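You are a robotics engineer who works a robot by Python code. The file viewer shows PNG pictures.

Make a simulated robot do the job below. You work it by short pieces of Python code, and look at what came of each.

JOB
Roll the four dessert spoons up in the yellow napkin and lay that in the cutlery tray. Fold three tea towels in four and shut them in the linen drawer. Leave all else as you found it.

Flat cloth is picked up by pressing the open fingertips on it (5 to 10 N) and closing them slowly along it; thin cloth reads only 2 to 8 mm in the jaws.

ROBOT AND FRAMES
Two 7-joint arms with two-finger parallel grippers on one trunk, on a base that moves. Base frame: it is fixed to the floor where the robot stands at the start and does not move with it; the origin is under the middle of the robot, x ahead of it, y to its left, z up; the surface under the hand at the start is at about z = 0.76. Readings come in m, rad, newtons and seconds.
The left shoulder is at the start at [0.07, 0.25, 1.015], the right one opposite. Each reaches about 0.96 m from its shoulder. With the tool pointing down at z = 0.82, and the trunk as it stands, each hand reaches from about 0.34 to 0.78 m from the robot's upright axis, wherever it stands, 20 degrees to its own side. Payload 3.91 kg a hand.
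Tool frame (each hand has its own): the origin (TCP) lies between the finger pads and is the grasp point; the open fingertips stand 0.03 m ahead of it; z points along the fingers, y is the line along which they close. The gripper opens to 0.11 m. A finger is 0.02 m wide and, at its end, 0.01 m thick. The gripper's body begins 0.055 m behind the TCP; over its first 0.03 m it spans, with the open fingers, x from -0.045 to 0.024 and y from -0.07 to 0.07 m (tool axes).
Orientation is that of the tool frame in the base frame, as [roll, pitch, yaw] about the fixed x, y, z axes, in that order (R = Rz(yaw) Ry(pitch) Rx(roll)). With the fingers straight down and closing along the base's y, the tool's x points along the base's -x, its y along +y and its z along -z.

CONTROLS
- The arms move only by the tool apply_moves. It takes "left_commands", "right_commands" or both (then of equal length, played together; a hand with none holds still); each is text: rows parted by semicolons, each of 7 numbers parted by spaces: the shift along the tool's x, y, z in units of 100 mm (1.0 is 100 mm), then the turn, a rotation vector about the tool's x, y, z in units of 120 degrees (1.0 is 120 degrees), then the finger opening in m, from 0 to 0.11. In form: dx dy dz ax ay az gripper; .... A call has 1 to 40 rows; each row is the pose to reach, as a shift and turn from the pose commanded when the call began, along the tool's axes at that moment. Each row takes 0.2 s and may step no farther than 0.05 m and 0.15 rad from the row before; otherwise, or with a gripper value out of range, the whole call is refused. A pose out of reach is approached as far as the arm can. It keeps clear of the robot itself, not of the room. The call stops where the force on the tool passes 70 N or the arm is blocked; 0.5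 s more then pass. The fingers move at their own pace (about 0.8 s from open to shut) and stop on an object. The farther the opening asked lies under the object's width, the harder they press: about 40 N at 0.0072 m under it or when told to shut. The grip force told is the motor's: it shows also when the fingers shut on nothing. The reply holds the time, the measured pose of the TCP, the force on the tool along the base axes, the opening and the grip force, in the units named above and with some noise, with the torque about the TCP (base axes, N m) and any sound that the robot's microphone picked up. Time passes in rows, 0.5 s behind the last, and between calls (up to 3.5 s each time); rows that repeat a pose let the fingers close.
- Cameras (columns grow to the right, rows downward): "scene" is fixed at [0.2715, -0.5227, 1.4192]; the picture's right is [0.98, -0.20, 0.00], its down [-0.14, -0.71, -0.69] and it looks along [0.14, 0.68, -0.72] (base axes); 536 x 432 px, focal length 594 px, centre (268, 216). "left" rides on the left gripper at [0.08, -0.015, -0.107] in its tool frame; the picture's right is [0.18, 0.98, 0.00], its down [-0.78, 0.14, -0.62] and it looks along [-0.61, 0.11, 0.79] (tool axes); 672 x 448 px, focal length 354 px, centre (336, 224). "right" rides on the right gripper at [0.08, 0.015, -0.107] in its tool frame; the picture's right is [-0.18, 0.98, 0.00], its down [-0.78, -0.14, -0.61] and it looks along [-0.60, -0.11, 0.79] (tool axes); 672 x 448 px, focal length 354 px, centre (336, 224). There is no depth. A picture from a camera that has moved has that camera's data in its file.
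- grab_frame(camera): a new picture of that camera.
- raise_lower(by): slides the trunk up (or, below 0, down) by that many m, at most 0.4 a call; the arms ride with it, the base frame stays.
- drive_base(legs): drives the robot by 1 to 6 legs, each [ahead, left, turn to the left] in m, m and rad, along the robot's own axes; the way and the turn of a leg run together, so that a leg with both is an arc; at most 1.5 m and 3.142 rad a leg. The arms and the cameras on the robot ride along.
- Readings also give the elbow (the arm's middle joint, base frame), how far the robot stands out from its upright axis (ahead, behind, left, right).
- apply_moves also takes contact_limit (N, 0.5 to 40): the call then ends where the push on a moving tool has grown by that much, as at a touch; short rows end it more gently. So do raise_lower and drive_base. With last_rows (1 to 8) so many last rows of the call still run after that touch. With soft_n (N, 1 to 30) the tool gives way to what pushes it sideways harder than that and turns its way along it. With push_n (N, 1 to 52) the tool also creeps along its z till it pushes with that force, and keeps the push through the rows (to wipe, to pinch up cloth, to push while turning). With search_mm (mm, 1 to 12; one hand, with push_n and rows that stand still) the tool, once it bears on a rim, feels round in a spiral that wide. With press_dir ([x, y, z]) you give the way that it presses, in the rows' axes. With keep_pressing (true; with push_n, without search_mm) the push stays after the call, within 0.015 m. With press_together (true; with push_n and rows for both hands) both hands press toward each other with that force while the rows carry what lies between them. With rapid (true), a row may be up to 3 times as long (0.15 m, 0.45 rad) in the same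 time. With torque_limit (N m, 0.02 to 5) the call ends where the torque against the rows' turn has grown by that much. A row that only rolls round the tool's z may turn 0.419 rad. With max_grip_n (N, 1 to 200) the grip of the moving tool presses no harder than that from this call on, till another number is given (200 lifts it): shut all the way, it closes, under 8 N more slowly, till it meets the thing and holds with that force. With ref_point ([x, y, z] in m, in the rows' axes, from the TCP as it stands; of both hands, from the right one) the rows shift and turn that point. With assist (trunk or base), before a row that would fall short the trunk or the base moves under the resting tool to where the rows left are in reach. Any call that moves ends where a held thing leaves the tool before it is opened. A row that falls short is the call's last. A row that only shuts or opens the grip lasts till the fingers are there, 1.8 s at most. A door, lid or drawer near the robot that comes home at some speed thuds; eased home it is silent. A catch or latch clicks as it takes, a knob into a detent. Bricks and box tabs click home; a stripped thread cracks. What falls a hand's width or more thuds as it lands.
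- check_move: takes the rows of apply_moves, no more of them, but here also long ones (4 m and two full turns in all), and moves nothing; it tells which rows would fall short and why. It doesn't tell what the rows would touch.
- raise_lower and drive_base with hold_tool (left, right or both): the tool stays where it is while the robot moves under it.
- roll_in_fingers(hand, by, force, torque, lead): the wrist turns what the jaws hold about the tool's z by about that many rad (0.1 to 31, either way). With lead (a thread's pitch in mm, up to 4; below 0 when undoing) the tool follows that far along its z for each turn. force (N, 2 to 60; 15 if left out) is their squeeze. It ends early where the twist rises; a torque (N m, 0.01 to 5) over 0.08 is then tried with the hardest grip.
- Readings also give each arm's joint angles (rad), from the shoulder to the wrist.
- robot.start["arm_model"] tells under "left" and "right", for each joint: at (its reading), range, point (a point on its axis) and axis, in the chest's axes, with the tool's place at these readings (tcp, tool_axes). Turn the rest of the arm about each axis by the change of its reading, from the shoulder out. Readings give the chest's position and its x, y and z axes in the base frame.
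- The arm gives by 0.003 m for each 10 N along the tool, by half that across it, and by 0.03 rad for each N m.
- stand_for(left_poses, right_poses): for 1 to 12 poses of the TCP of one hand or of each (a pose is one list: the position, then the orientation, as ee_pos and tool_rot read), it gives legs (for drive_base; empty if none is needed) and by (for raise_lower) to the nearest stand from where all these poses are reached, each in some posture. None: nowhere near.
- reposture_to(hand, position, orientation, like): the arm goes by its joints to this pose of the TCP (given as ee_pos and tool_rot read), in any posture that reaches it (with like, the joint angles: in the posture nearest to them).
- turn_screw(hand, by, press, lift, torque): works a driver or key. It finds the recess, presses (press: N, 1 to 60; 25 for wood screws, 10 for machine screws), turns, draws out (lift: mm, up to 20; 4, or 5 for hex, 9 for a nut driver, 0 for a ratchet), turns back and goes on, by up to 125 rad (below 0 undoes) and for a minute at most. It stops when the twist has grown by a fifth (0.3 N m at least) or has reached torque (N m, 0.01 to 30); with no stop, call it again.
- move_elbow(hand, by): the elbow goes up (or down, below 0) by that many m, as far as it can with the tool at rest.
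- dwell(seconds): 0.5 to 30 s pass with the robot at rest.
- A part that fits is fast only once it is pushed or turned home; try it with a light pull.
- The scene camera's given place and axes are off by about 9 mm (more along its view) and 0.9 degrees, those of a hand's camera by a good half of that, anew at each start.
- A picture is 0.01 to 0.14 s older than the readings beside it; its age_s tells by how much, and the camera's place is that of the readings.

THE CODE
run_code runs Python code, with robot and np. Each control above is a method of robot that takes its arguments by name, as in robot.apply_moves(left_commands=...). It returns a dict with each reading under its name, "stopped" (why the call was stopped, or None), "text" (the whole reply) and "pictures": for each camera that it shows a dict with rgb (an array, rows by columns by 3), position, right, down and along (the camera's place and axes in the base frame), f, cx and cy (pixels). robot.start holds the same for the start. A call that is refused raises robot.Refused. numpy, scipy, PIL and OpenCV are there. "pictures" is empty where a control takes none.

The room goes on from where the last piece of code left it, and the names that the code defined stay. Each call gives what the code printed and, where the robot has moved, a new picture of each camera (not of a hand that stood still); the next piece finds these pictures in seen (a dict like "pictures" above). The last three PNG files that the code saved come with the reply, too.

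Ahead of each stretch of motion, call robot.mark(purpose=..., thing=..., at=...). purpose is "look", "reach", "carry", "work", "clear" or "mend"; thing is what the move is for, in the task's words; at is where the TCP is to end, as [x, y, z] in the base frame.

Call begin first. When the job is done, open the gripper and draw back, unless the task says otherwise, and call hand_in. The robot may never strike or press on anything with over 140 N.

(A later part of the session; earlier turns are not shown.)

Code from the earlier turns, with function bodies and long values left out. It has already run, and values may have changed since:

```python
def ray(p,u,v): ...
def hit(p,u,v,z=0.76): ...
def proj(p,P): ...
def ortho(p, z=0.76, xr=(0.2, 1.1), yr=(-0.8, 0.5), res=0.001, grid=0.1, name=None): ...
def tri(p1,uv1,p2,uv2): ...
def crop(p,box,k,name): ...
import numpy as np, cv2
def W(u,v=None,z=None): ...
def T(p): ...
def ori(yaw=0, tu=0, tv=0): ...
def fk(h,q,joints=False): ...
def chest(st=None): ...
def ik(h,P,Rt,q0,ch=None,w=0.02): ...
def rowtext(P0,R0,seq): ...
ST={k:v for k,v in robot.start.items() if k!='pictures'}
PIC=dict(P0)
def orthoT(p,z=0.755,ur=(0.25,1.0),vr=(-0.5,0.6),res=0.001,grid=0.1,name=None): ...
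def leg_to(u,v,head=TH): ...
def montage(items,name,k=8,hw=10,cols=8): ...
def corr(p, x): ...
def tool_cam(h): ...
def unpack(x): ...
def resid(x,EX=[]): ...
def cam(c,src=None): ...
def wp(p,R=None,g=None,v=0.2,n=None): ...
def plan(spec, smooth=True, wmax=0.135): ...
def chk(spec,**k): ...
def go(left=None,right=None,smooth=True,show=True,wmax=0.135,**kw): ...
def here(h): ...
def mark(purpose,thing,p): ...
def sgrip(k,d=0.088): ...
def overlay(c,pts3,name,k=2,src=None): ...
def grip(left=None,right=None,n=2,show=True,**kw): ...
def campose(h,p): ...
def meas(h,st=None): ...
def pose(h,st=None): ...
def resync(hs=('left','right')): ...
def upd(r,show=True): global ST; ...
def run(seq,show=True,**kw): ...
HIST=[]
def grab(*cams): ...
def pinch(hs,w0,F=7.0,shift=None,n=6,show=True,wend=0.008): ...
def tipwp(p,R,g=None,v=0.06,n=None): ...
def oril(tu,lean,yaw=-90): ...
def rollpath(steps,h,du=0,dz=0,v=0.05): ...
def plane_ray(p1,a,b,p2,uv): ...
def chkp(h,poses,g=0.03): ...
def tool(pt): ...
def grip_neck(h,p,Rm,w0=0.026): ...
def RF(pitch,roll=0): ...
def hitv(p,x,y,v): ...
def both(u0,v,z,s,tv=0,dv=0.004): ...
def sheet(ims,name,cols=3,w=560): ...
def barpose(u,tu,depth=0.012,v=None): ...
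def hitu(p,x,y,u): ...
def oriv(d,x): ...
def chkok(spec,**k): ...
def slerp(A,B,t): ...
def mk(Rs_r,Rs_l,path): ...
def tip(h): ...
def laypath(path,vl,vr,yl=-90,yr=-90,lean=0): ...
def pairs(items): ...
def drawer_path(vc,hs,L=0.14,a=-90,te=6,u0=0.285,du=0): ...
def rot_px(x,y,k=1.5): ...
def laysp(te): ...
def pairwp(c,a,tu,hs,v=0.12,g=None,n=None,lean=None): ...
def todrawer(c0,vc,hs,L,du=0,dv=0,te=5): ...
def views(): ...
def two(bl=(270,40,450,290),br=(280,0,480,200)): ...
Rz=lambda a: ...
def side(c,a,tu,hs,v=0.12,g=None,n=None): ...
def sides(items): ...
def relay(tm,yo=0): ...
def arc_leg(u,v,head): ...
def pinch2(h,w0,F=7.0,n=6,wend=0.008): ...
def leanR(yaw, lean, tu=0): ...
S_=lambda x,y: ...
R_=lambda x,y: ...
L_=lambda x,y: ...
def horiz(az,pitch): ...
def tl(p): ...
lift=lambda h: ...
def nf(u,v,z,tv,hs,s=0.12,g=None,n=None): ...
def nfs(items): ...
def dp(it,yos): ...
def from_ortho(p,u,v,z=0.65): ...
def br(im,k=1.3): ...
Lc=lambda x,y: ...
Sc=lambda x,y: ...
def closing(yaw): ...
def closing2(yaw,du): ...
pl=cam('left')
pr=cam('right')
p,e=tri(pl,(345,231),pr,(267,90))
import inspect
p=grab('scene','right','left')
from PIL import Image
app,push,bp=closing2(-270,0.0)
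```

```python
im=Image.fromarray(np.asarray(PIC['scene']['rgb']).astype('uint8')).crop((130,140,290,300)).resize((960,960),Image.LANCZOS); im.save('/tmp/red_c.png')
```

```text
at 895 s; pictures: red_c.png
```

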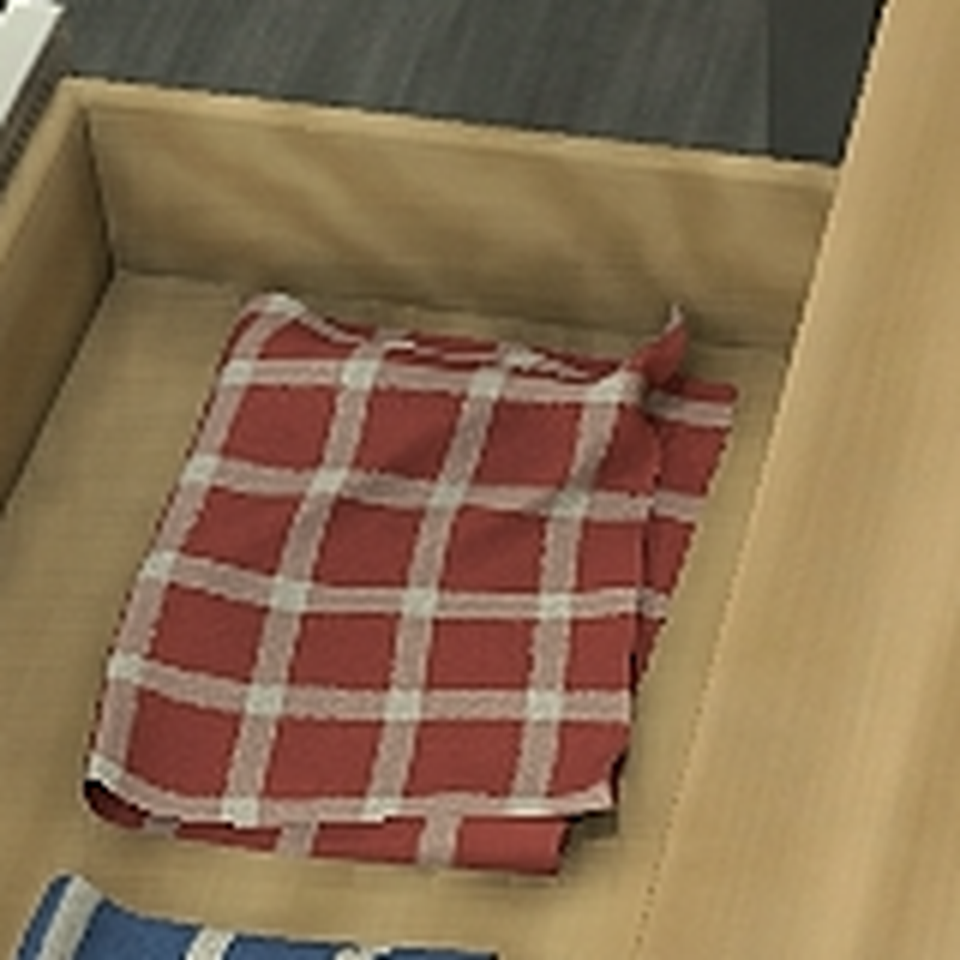

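```python
app,push,bp=closing2(-270,0.0)
pe,Re=bp(0.2895,35)
mark('work','linen drawer',pe)
r=go(right=push[:3]+[wp(*bp(0.265,33),v=0.08)])
print(r['stopped'], r.get('heard'), here('right'), T(np.array(r['right_ft_force'])))
F=np.linalg.norm(r['right_ft_force'])
if not r['stopped'] and F<20:
    r=go(right=[wp(pe,Re,v=0.025)],contact_limit=10)
    print(r['stopped'], r.get('heard'), here('right'), T(np.array(r['right_ft_force'])))
    print(r['text'])
```

```text
R uvz [0.2528 0.0467 0.698 ] zdir [ 0.53  0.   -0.85] yaw 90 w 0.0118 gf 21.8 F [-2.4  2.3 -0.2] q [ 0.83  0.6  -1.59  1.63 -2.85  1.04  3.  ]
None None [0.2547 0.0469 0.6958] [-2.4021  2.2782 -0.2   ]
  > heard: thud
R uvz [0.2756 0.0472 0.6953] zdir [ 0.56  0.01 -0.83] yaw 90 w 0.0118 gf 22.1 F [-7.8  2.  -0.1] q [ 0.85  0.57 -1.59  1.57 -2.86  1.    3.  ]
None thud [0.2785 0.0471 0.6949] [-7.7703  1.9907 -0.1   ]
time_s: 898.9
left_ee_pos: [0.0623, 0.2728, 0.8602]
left_tool_rot: [3.086, 0.004, 1.204]
left_ft_force: [0.6, -0.5, -0.1]
left_ft_torque: [-0.01, 0.02, 0.01]
left_grip_width: 0.06
left_finger_force: 0.1
left_joint angles: [1.194, 0.49, -1.932, 2.398, 0.894, -1.499, 0.44]
left_elbow: [0.3036, 0.5445, 1.0985]
right_ee_pos: [0.2737, -0.0571, 0.6953]
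right_tool_rot: [-2.547, 0.002, -1.939]
right_ft_force: [-6.5, 4.7, -0.1]
right_ft_torque: [-0.02, 0.14, 0.16]
right_grip_width: 0.0118
right_finger_force: 22.1
right_joint angles: [0.846, 0.572, -1.592, 1.567, -2.861, 1.004, 3.004]
right_elbow: [-0.0865, -0.2404, 1.0052]
right joints allow a turn about the tool's z of: [0.0, -6.283]
trunk travel left (down, up): [-0.671, 0.269]
robot x, y, heading: [-0.2223, 0.2997, -0.373]
stands out: [0.627, 0.29, 0.499, 0.523]
chest position: [-0.2221, 0.298, 1.236]
chest axes: [[0.9307, -0.3658, -0.0028], [0.3658, 0.9307, 0.0001], [0.0026, -0.0012, 1.0]]
heard: thud
at 899 s; pictures: scene, right
```

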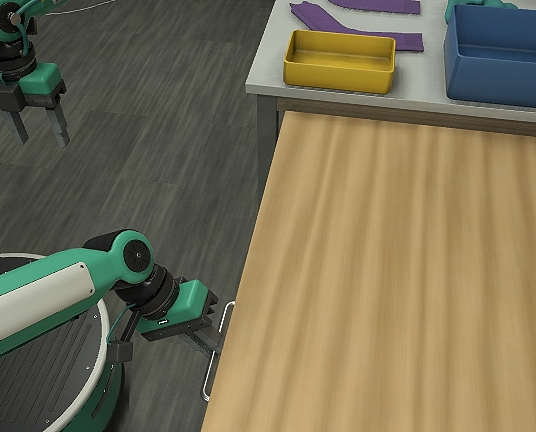

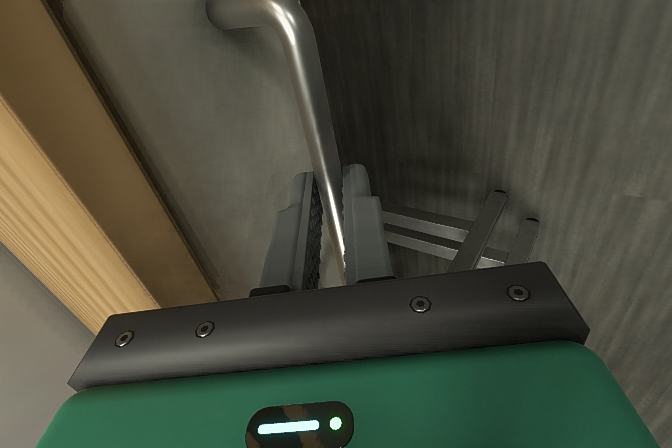

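```python
P=here('right'); Rm=pose('right')[1]; z=T(Rm[:,2]); print(P,z)
p1=P-np.array([0.002,0,0])
p2=p1-0.05*z
p3=np.array([0.17,0.0,0.87])
spec=[wp(p1,Rm,0.028,0.1,n=3),wp(p2,Rm,0.028,0.12),wp(p3,ori(-255,20),0.06,0.18)]
print(chkok({'right':spec}))
```

```text
[0.2785 0.0471 0.6949] [ 0.5702  0.0014 -0.8215]
11 rows: every row is in reach
True
at 899 s; pictures: scene
```

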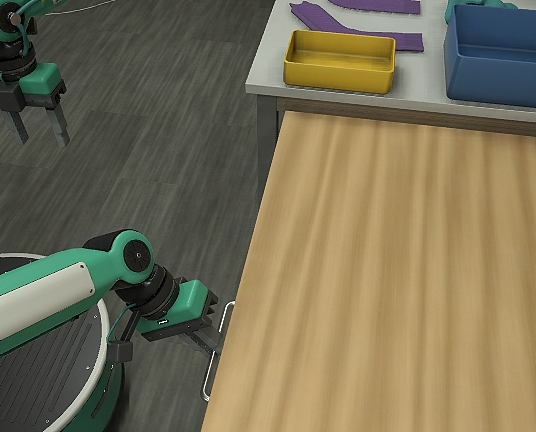

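```python
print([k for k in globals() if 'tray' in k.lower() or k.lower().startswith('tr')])
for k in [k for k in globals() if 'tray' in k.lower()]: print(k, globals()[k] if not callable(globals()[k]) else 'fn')
print(len(HIST))
ims=[np.asarray(robot.start['pictures'][c]['rgb']).astype('uint8') for c in ('scene','left','right')]
S=Image.new('RGB',(536+672*2,448))
S.paste(Image.fromarray(ims[0]),(0,0)); S.paste(Image.fromarray(ims[1]),(536,0)); S.paste(Image.fromarray(ims[2]),(536+672,0)); S.save('/tmp/start.png')
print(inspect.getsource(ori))
```

```text
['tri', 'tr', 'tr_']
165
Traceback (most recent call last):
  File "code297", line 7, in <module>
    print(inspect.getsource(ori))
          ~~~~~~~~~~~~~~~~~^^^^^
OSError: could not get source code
at 899 s; pictures: start.png
```

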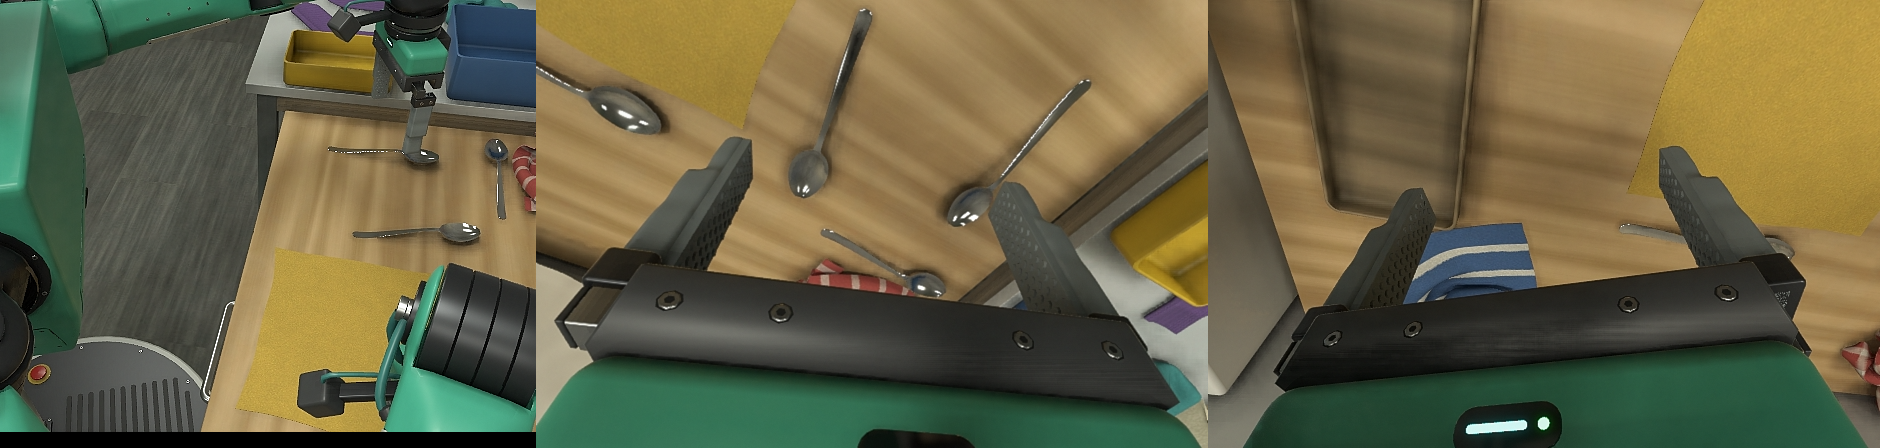

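```python
ps=robot.start['pictures']['right']
tc=[T(hit(ps,x,y,0.77)) for x,y in ((120,215),(250,228),(272,2),(88,2))]
print(np.round(tc,3))
def view(p,Rm,pts):
    o=W(p)+Rm@np.array([0.08,0.015,-0.107]); rt=Rm@np.array([-0.18,0.98,0]); dn=Rm@np.array([-0.78,-0.14,-0.61]); al=Rm@np.array([-0.6,-0.11,0.79])
    out=[]
    for q in pts:
        d=W(np.array(q))-o; out.append((336+354*d@rt/(d@al),224+354*d@dn/(d@al),d@al))
    return np.round(out,2)
pts=list(tc)+[[0.2865,0.047,0.68]]
for p,yaw,tu,tv in (((0.17,0.0,0.87),-255,20,0),((0.17,-0.05,0.92),-200,25,0),((0.17,-0.1,0.92),-170,25,0),((0.2,-0.1,0.95),-180,35,0),((0.2,-0.1,0.95),-215,35,0)):
    print(p,yaw,tu); print(view(np.array(p),ori(yaw,tu,tv),pts))
```

```text
[[ 0.687 -0.361  0.77 ]
 [ 0.679 -0.238  0.77 ]
 [ 0.484 -0.233  0.77 ]
 [ 0.508 -0.352  0.77 ]]
(0.17, 0.0, 0.87) -255 20
[[-1060.56 -1376.62     0.11]
 [ -497.3   -530.07     0.18]
 [ -278.94  -605.53     0.14]
 [ -909.35 -1863.68     0.07]
 [  284.74   117.9      0.33]]
(0.17, -0.05, 0.92) -200 25
[[  547.51 -1858.21     0.11]
 [  240.04 -1156.46     0.14]
 [  428.66  -570.63     0.17]
 [  697.4   -987.45     0.13]
 [  254.54   102.7      0.37]]
(0.17, -0.1, 0.92) -170 25
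[[ 883.64 -923.65    0.17]
 [ 618.97 -890.94    0.17]
 [ 555.57 -347.66    0.21]
 [ 764.73 -403.35    0.21]
 [ 184.49   52.23    0.34]]
(0.2, -0.1, 0.95) -180 35
[[ 606.01 -480.57    0.27]
 [ 441.46 -413.74    0.28]
 [ 467.77 -158.21    0.29]
 [ 620.33 -229.25    0.27]
 [ 225.67  155.84    0.41]]
(0.2, -0.1, 0.95) -215 35
[[ 294.2  -652.49    0.23]
 [ 200.62 -396.08    0.28]
 [ 337.15 -224.86    0.27]
 [ 450.14 -465.51    0.22]
 [ 301.6   195.24    0.45]]
at 899 s; pictures: none, as the robot has not moved
```

```python
mark('clear','linen drawer',p3)
r=go(right=spec,max_grip_n=200)
print(r['stopped'], r.get('heard'))
# latest stored pictures that show the tray
def pj(p,q):
    d=W(np.array(q))-np.array(p['position']); a=d@np.array(p['along'])
    return p['cx']+p['f']*(d@np.array(p['right']))/a, p['cy']+p['f']*(d@np.array(p['down']))/a, a
found=[]; seenid=set()
for i,H in enumerate(HIST):
    for c in ('left','right'):
        if c in H and id(H[c]) not in seenid:
            seenid.add(id(H[c]))
            x,y,a=pj(H[c],[0.55,-0.295,0.78])
            if a>0.05 and 20<x<650 and 10<y<270: found.append((i,c,round(x),round(y)))
print(len(HIST),found[-8:])
```

```text
R uvz [0.1679 0.0005 0.871 ] zdir [ 0.35 -0.   -0.94] yaw 104 w 0.0598 gf 0.0 F [ 0.7 -0.5 -0.2] q [ 1.    0.88 -1.47  2.16 -2.42  1.4   2.64]
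None None
165 [(126, 'right', 352, 223), (127, 'left', 342, 27), (127, 'right', 143, 125), (128, 'left', 342, 27), (128, 'right', 143, 125), (129, 'right', 144, 124), (130, 'right', 144, 125), (131, 'right', 144, 124)]
at 903 s; pictures: scene, right
```

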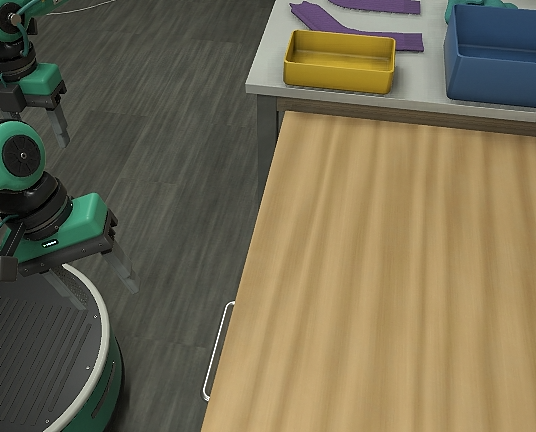

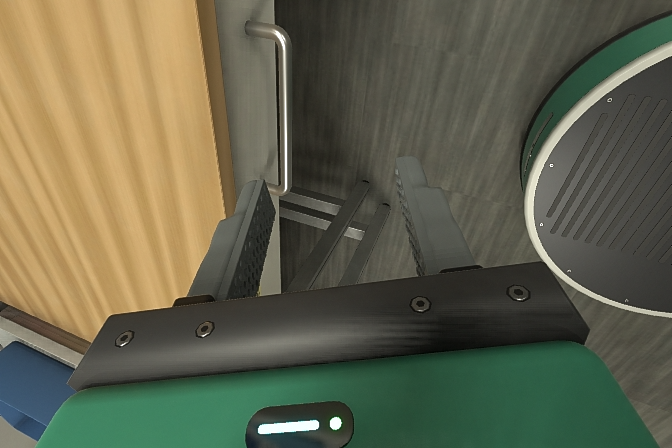

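```python
grab('scene','left','right')
a=Image.fromarray(np.asarray(robot.start['pictures']['scene']['rgb']).astype('uint8')).crop((180,280,280,420)).resize((600,840),Image.LANCZOS)
b=Image.fromarray(np.asarray(PIC['scene']['rgb']).astype('uint8')).crop((180,280,280,420)).resize((600,840),Image.LANCZOS)
S=Image.new('RGB',(1200,840)); S.paste(a,(0,0)); S.paste(b,(600,0)); S.save('/tmp/barcmp.png')
S=Image.new('RGB',(672*2,448*2))
for k,(i,c) in enumerate(((126,'right'),(128,'left'),(131,'right'))):
    S.paste(Image.fromarray(np.asarray(HIST[i][c]['rgb']).astype('uint8')),(672*(k%2),448*(k//2)))
S.paste(Image.fromarray(np.asarray(PIC['left']['rgb']).astype('uint8')),(672,448))
S.save('/tmp/traylast.png')
# any later picture that catches part of the tray
f2=[]; seenid=set()
for i,H in enumerate(HIST):
    for c in ('left','right'):
        if c in H and id(H[c]) not in seenid:
            seenid.add(id(H[c]))
            for q in ([0.42,-0.295,0.78],[0.55,-0.295,0.78],[0.66,-0.295,0.78]):
                x,y,al=pj(H[c],q)
                if i>131 and al>0.05 and 0<x<672 and 0<y<448: f2.append((i,c,q[0],round(x),round(y)))
print(f2)
```

```text
[(132, 'left', 0.42, 187, 416), (132, 'left', 0.55, 275, 423), (132, 'left', 0.66, 346, 428), (132, 'right', 0.42, 263, 336), (132, 'right', 0.55, 373, 325), (132, 'right', 0.66, 472, 314), (137, 'left', 0.42, 405, 411), (137, 'left', 0.55, 485, 417), (137, 'left', 0.66, 549, 423), (139, 'left', 0.42, 178, 431), (139, 'left', 0.55, 242, 431), (139, 'left', 0.66, 293, 430), (140, 'left', 0.42, 178, 429), (140, 'left', 0.55, 243, 429), (140, 'left', 0.66, 294, 429), (144, 'left', 0.42, 179, 325), (144, 'left', 0.55, 239, 326), (144, 'left', 0.66, 287, 326), (144, 'right', 0.42, 236, 323), (144, 'right', 0.55, 314, 308), (144, 'right',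 0.66, 381, 295), (152, 'left', 0.42, 340, 433), (152, 'left', 0.55, 401, 418), (152, 'left', 0.66, 447, 407), (153, 'left', 0.66, 494, 445), (155, 'left', 0.42, 385, 443), (155, 'left', 0.55, 449, 448), (161, 'left', 0.42, 387, 354), (161, 'left', 0.55, 445, 351), (161, 'left', 0.66, 491, 349)]
at 903 s; pictures: barcmp.png, traylast.png
```

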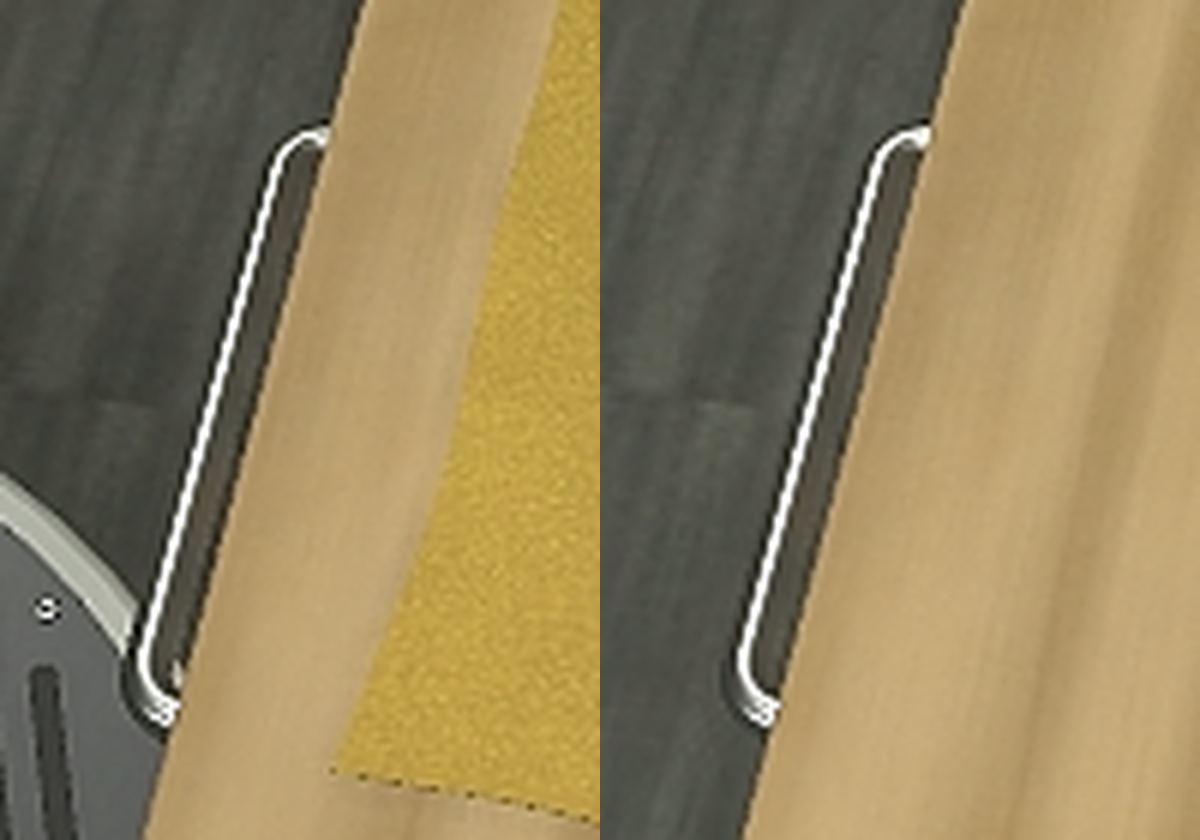

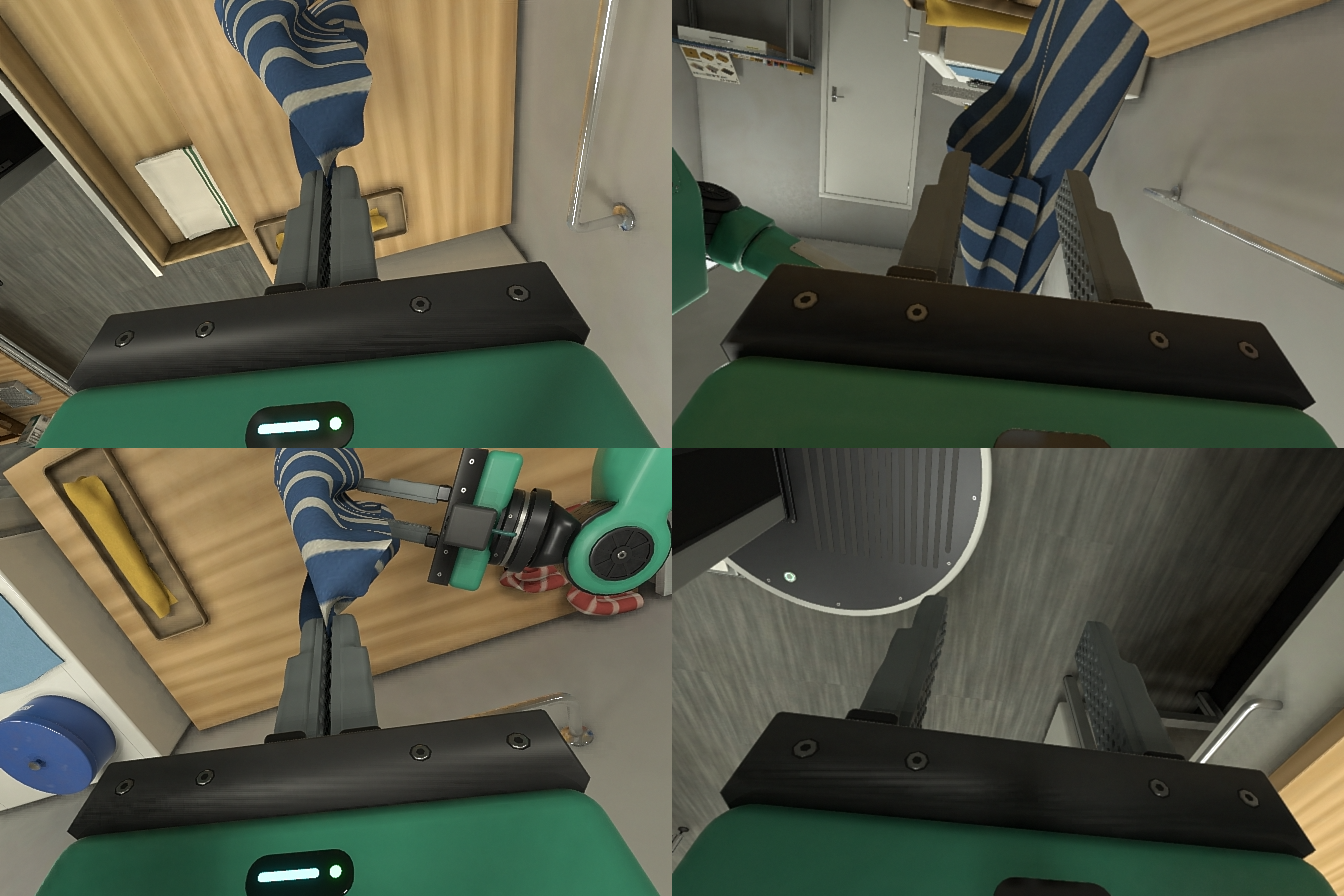

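```python
f3={}; seenid=set()
qs=[[u,v,0.775] for u in (0.35,0.45,0.55,0.68) for v in (-0.235,-0.295,-0.355)]
for i,H in enumerate(HIST):
    for c in ('left','right','scene'):
        if c in H and id(H[c]) not in seenid:
            seenid.add(id(H[c]))
            if i<=131: continue
            for q in qs:
                x,y,al=pj(H[c],q)
                Hh,Ww=np.asarray(H[c]['rgb']).shape[:2]
                if al>0.05 and 0<x<Ww and 0<y<(Hh if c=='scene' or x<70 or x>600 else 290): f3.setdefault((i,c),[]).append((q[0],q[1],round(x),round(y)))
for k,v in f3.items(): print(k,len(v),v[:3])
ks=list(f3)[-6:]
if ks:
    S=Image.new('RGB',(672*3,448*2))
    for k,(i,c) in enumerate(ks): S.paste(Image.fromarray(np.asarray(HIST[i][c]['rgb']).astype('uint8')),(672*(k%3),448*(k//3)))
    S.save('/tmp/traylater.png')
```

```text
(132, 'right') 2 [(0.55, -0.235, 366, 286), (0.68, -0.235, 494, 270)]
(133, 'left') 1 [(0.68, -0.235, 9, 329)]
(142, 'right') 1 [(0.68, -0.235, 671, 171)]
(144, 'right') 3 [(0.45, -0.235, 243, 288), (0.55, -0.235, 306, 276), (0.68, -0.235, 388, 260)]
at 903 s; pictures: none, as the robot has not moved
```

```python
S=Image.new('RGB',(672*2,448*2))
for k,(i,c) in enumerate(((132,'right'),(142,'right'),(144,'right'),(144,'left'))): S.paste(Image.fromarray(np.asarray(HIST[i][c]['rgb']).astype('uint8')),(672*(k%2),448*(k//2)))
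S.save('/tmp/traylater2.png')
# where the hands' cameras were since the last full view of the tray
seenid=set()
for i,H in enumerate(HIST):
    for c in ('left','right'):
        if c in H and id(H[c]) not in seenid:
            seenid.add(id(H[c]))
            if i>131:
                q=T(np.array(H[c]['position']))
                if q[1]<-0.05: print(i,c,np.round(q,3))
```

```text
135 right [ 0.136 -0.126  0.78 ]
136 right [ 0.139 -0.125  0.782]
137 right [ 0.255 -0.154  0.943]
138 right [ 0.555 -0.1    1.145]
139 right [ 0.555 -0.102  1.145]
140 right [ 0.554 -0.106  1.144]
141 right [ 0.535 -0.133  1.146]
165 right [ 0.136 -0.081  0.973]
at 903 s; pictures: traylater2.png
```

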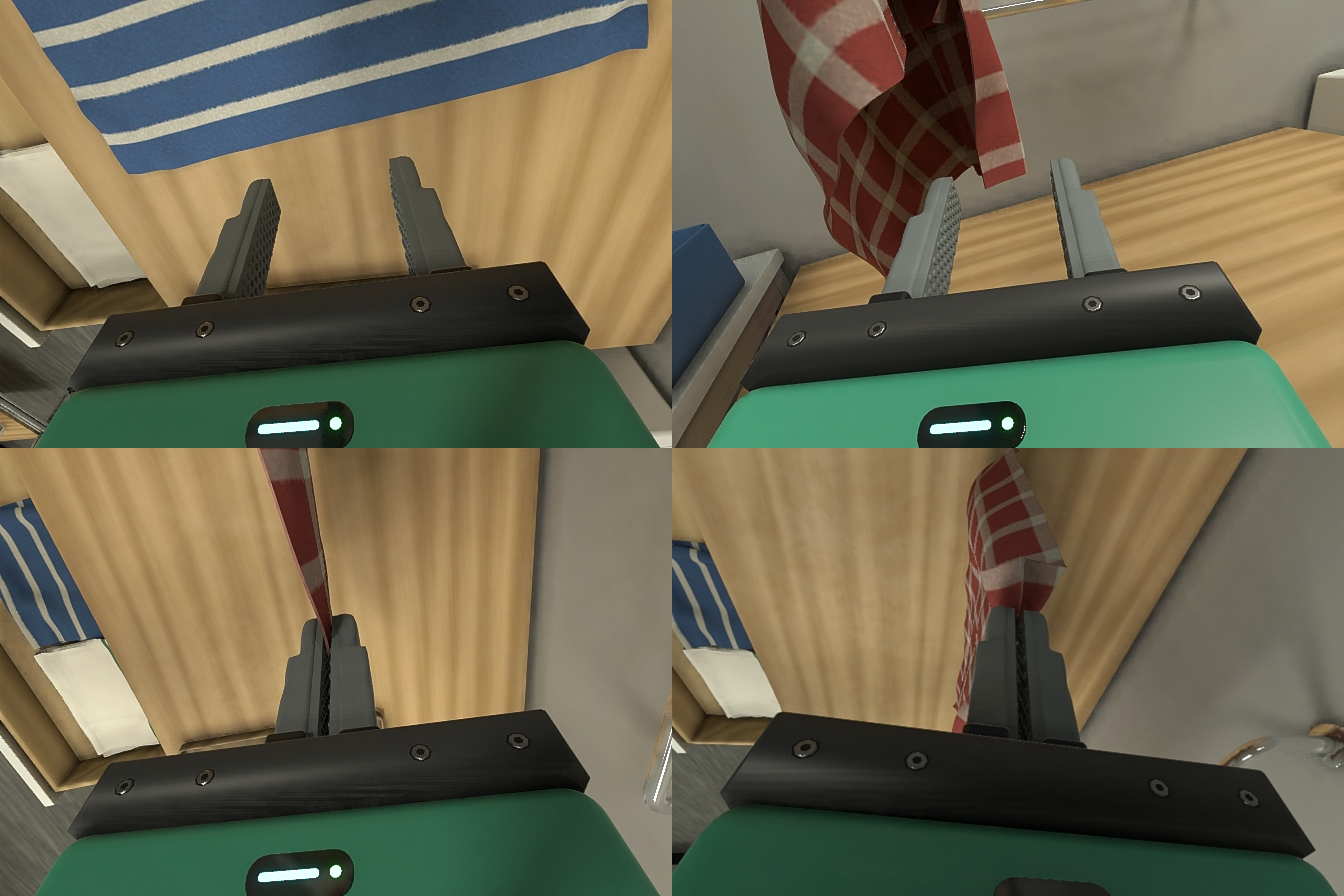

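Request:
hand_in()

```text
Handed in.
```

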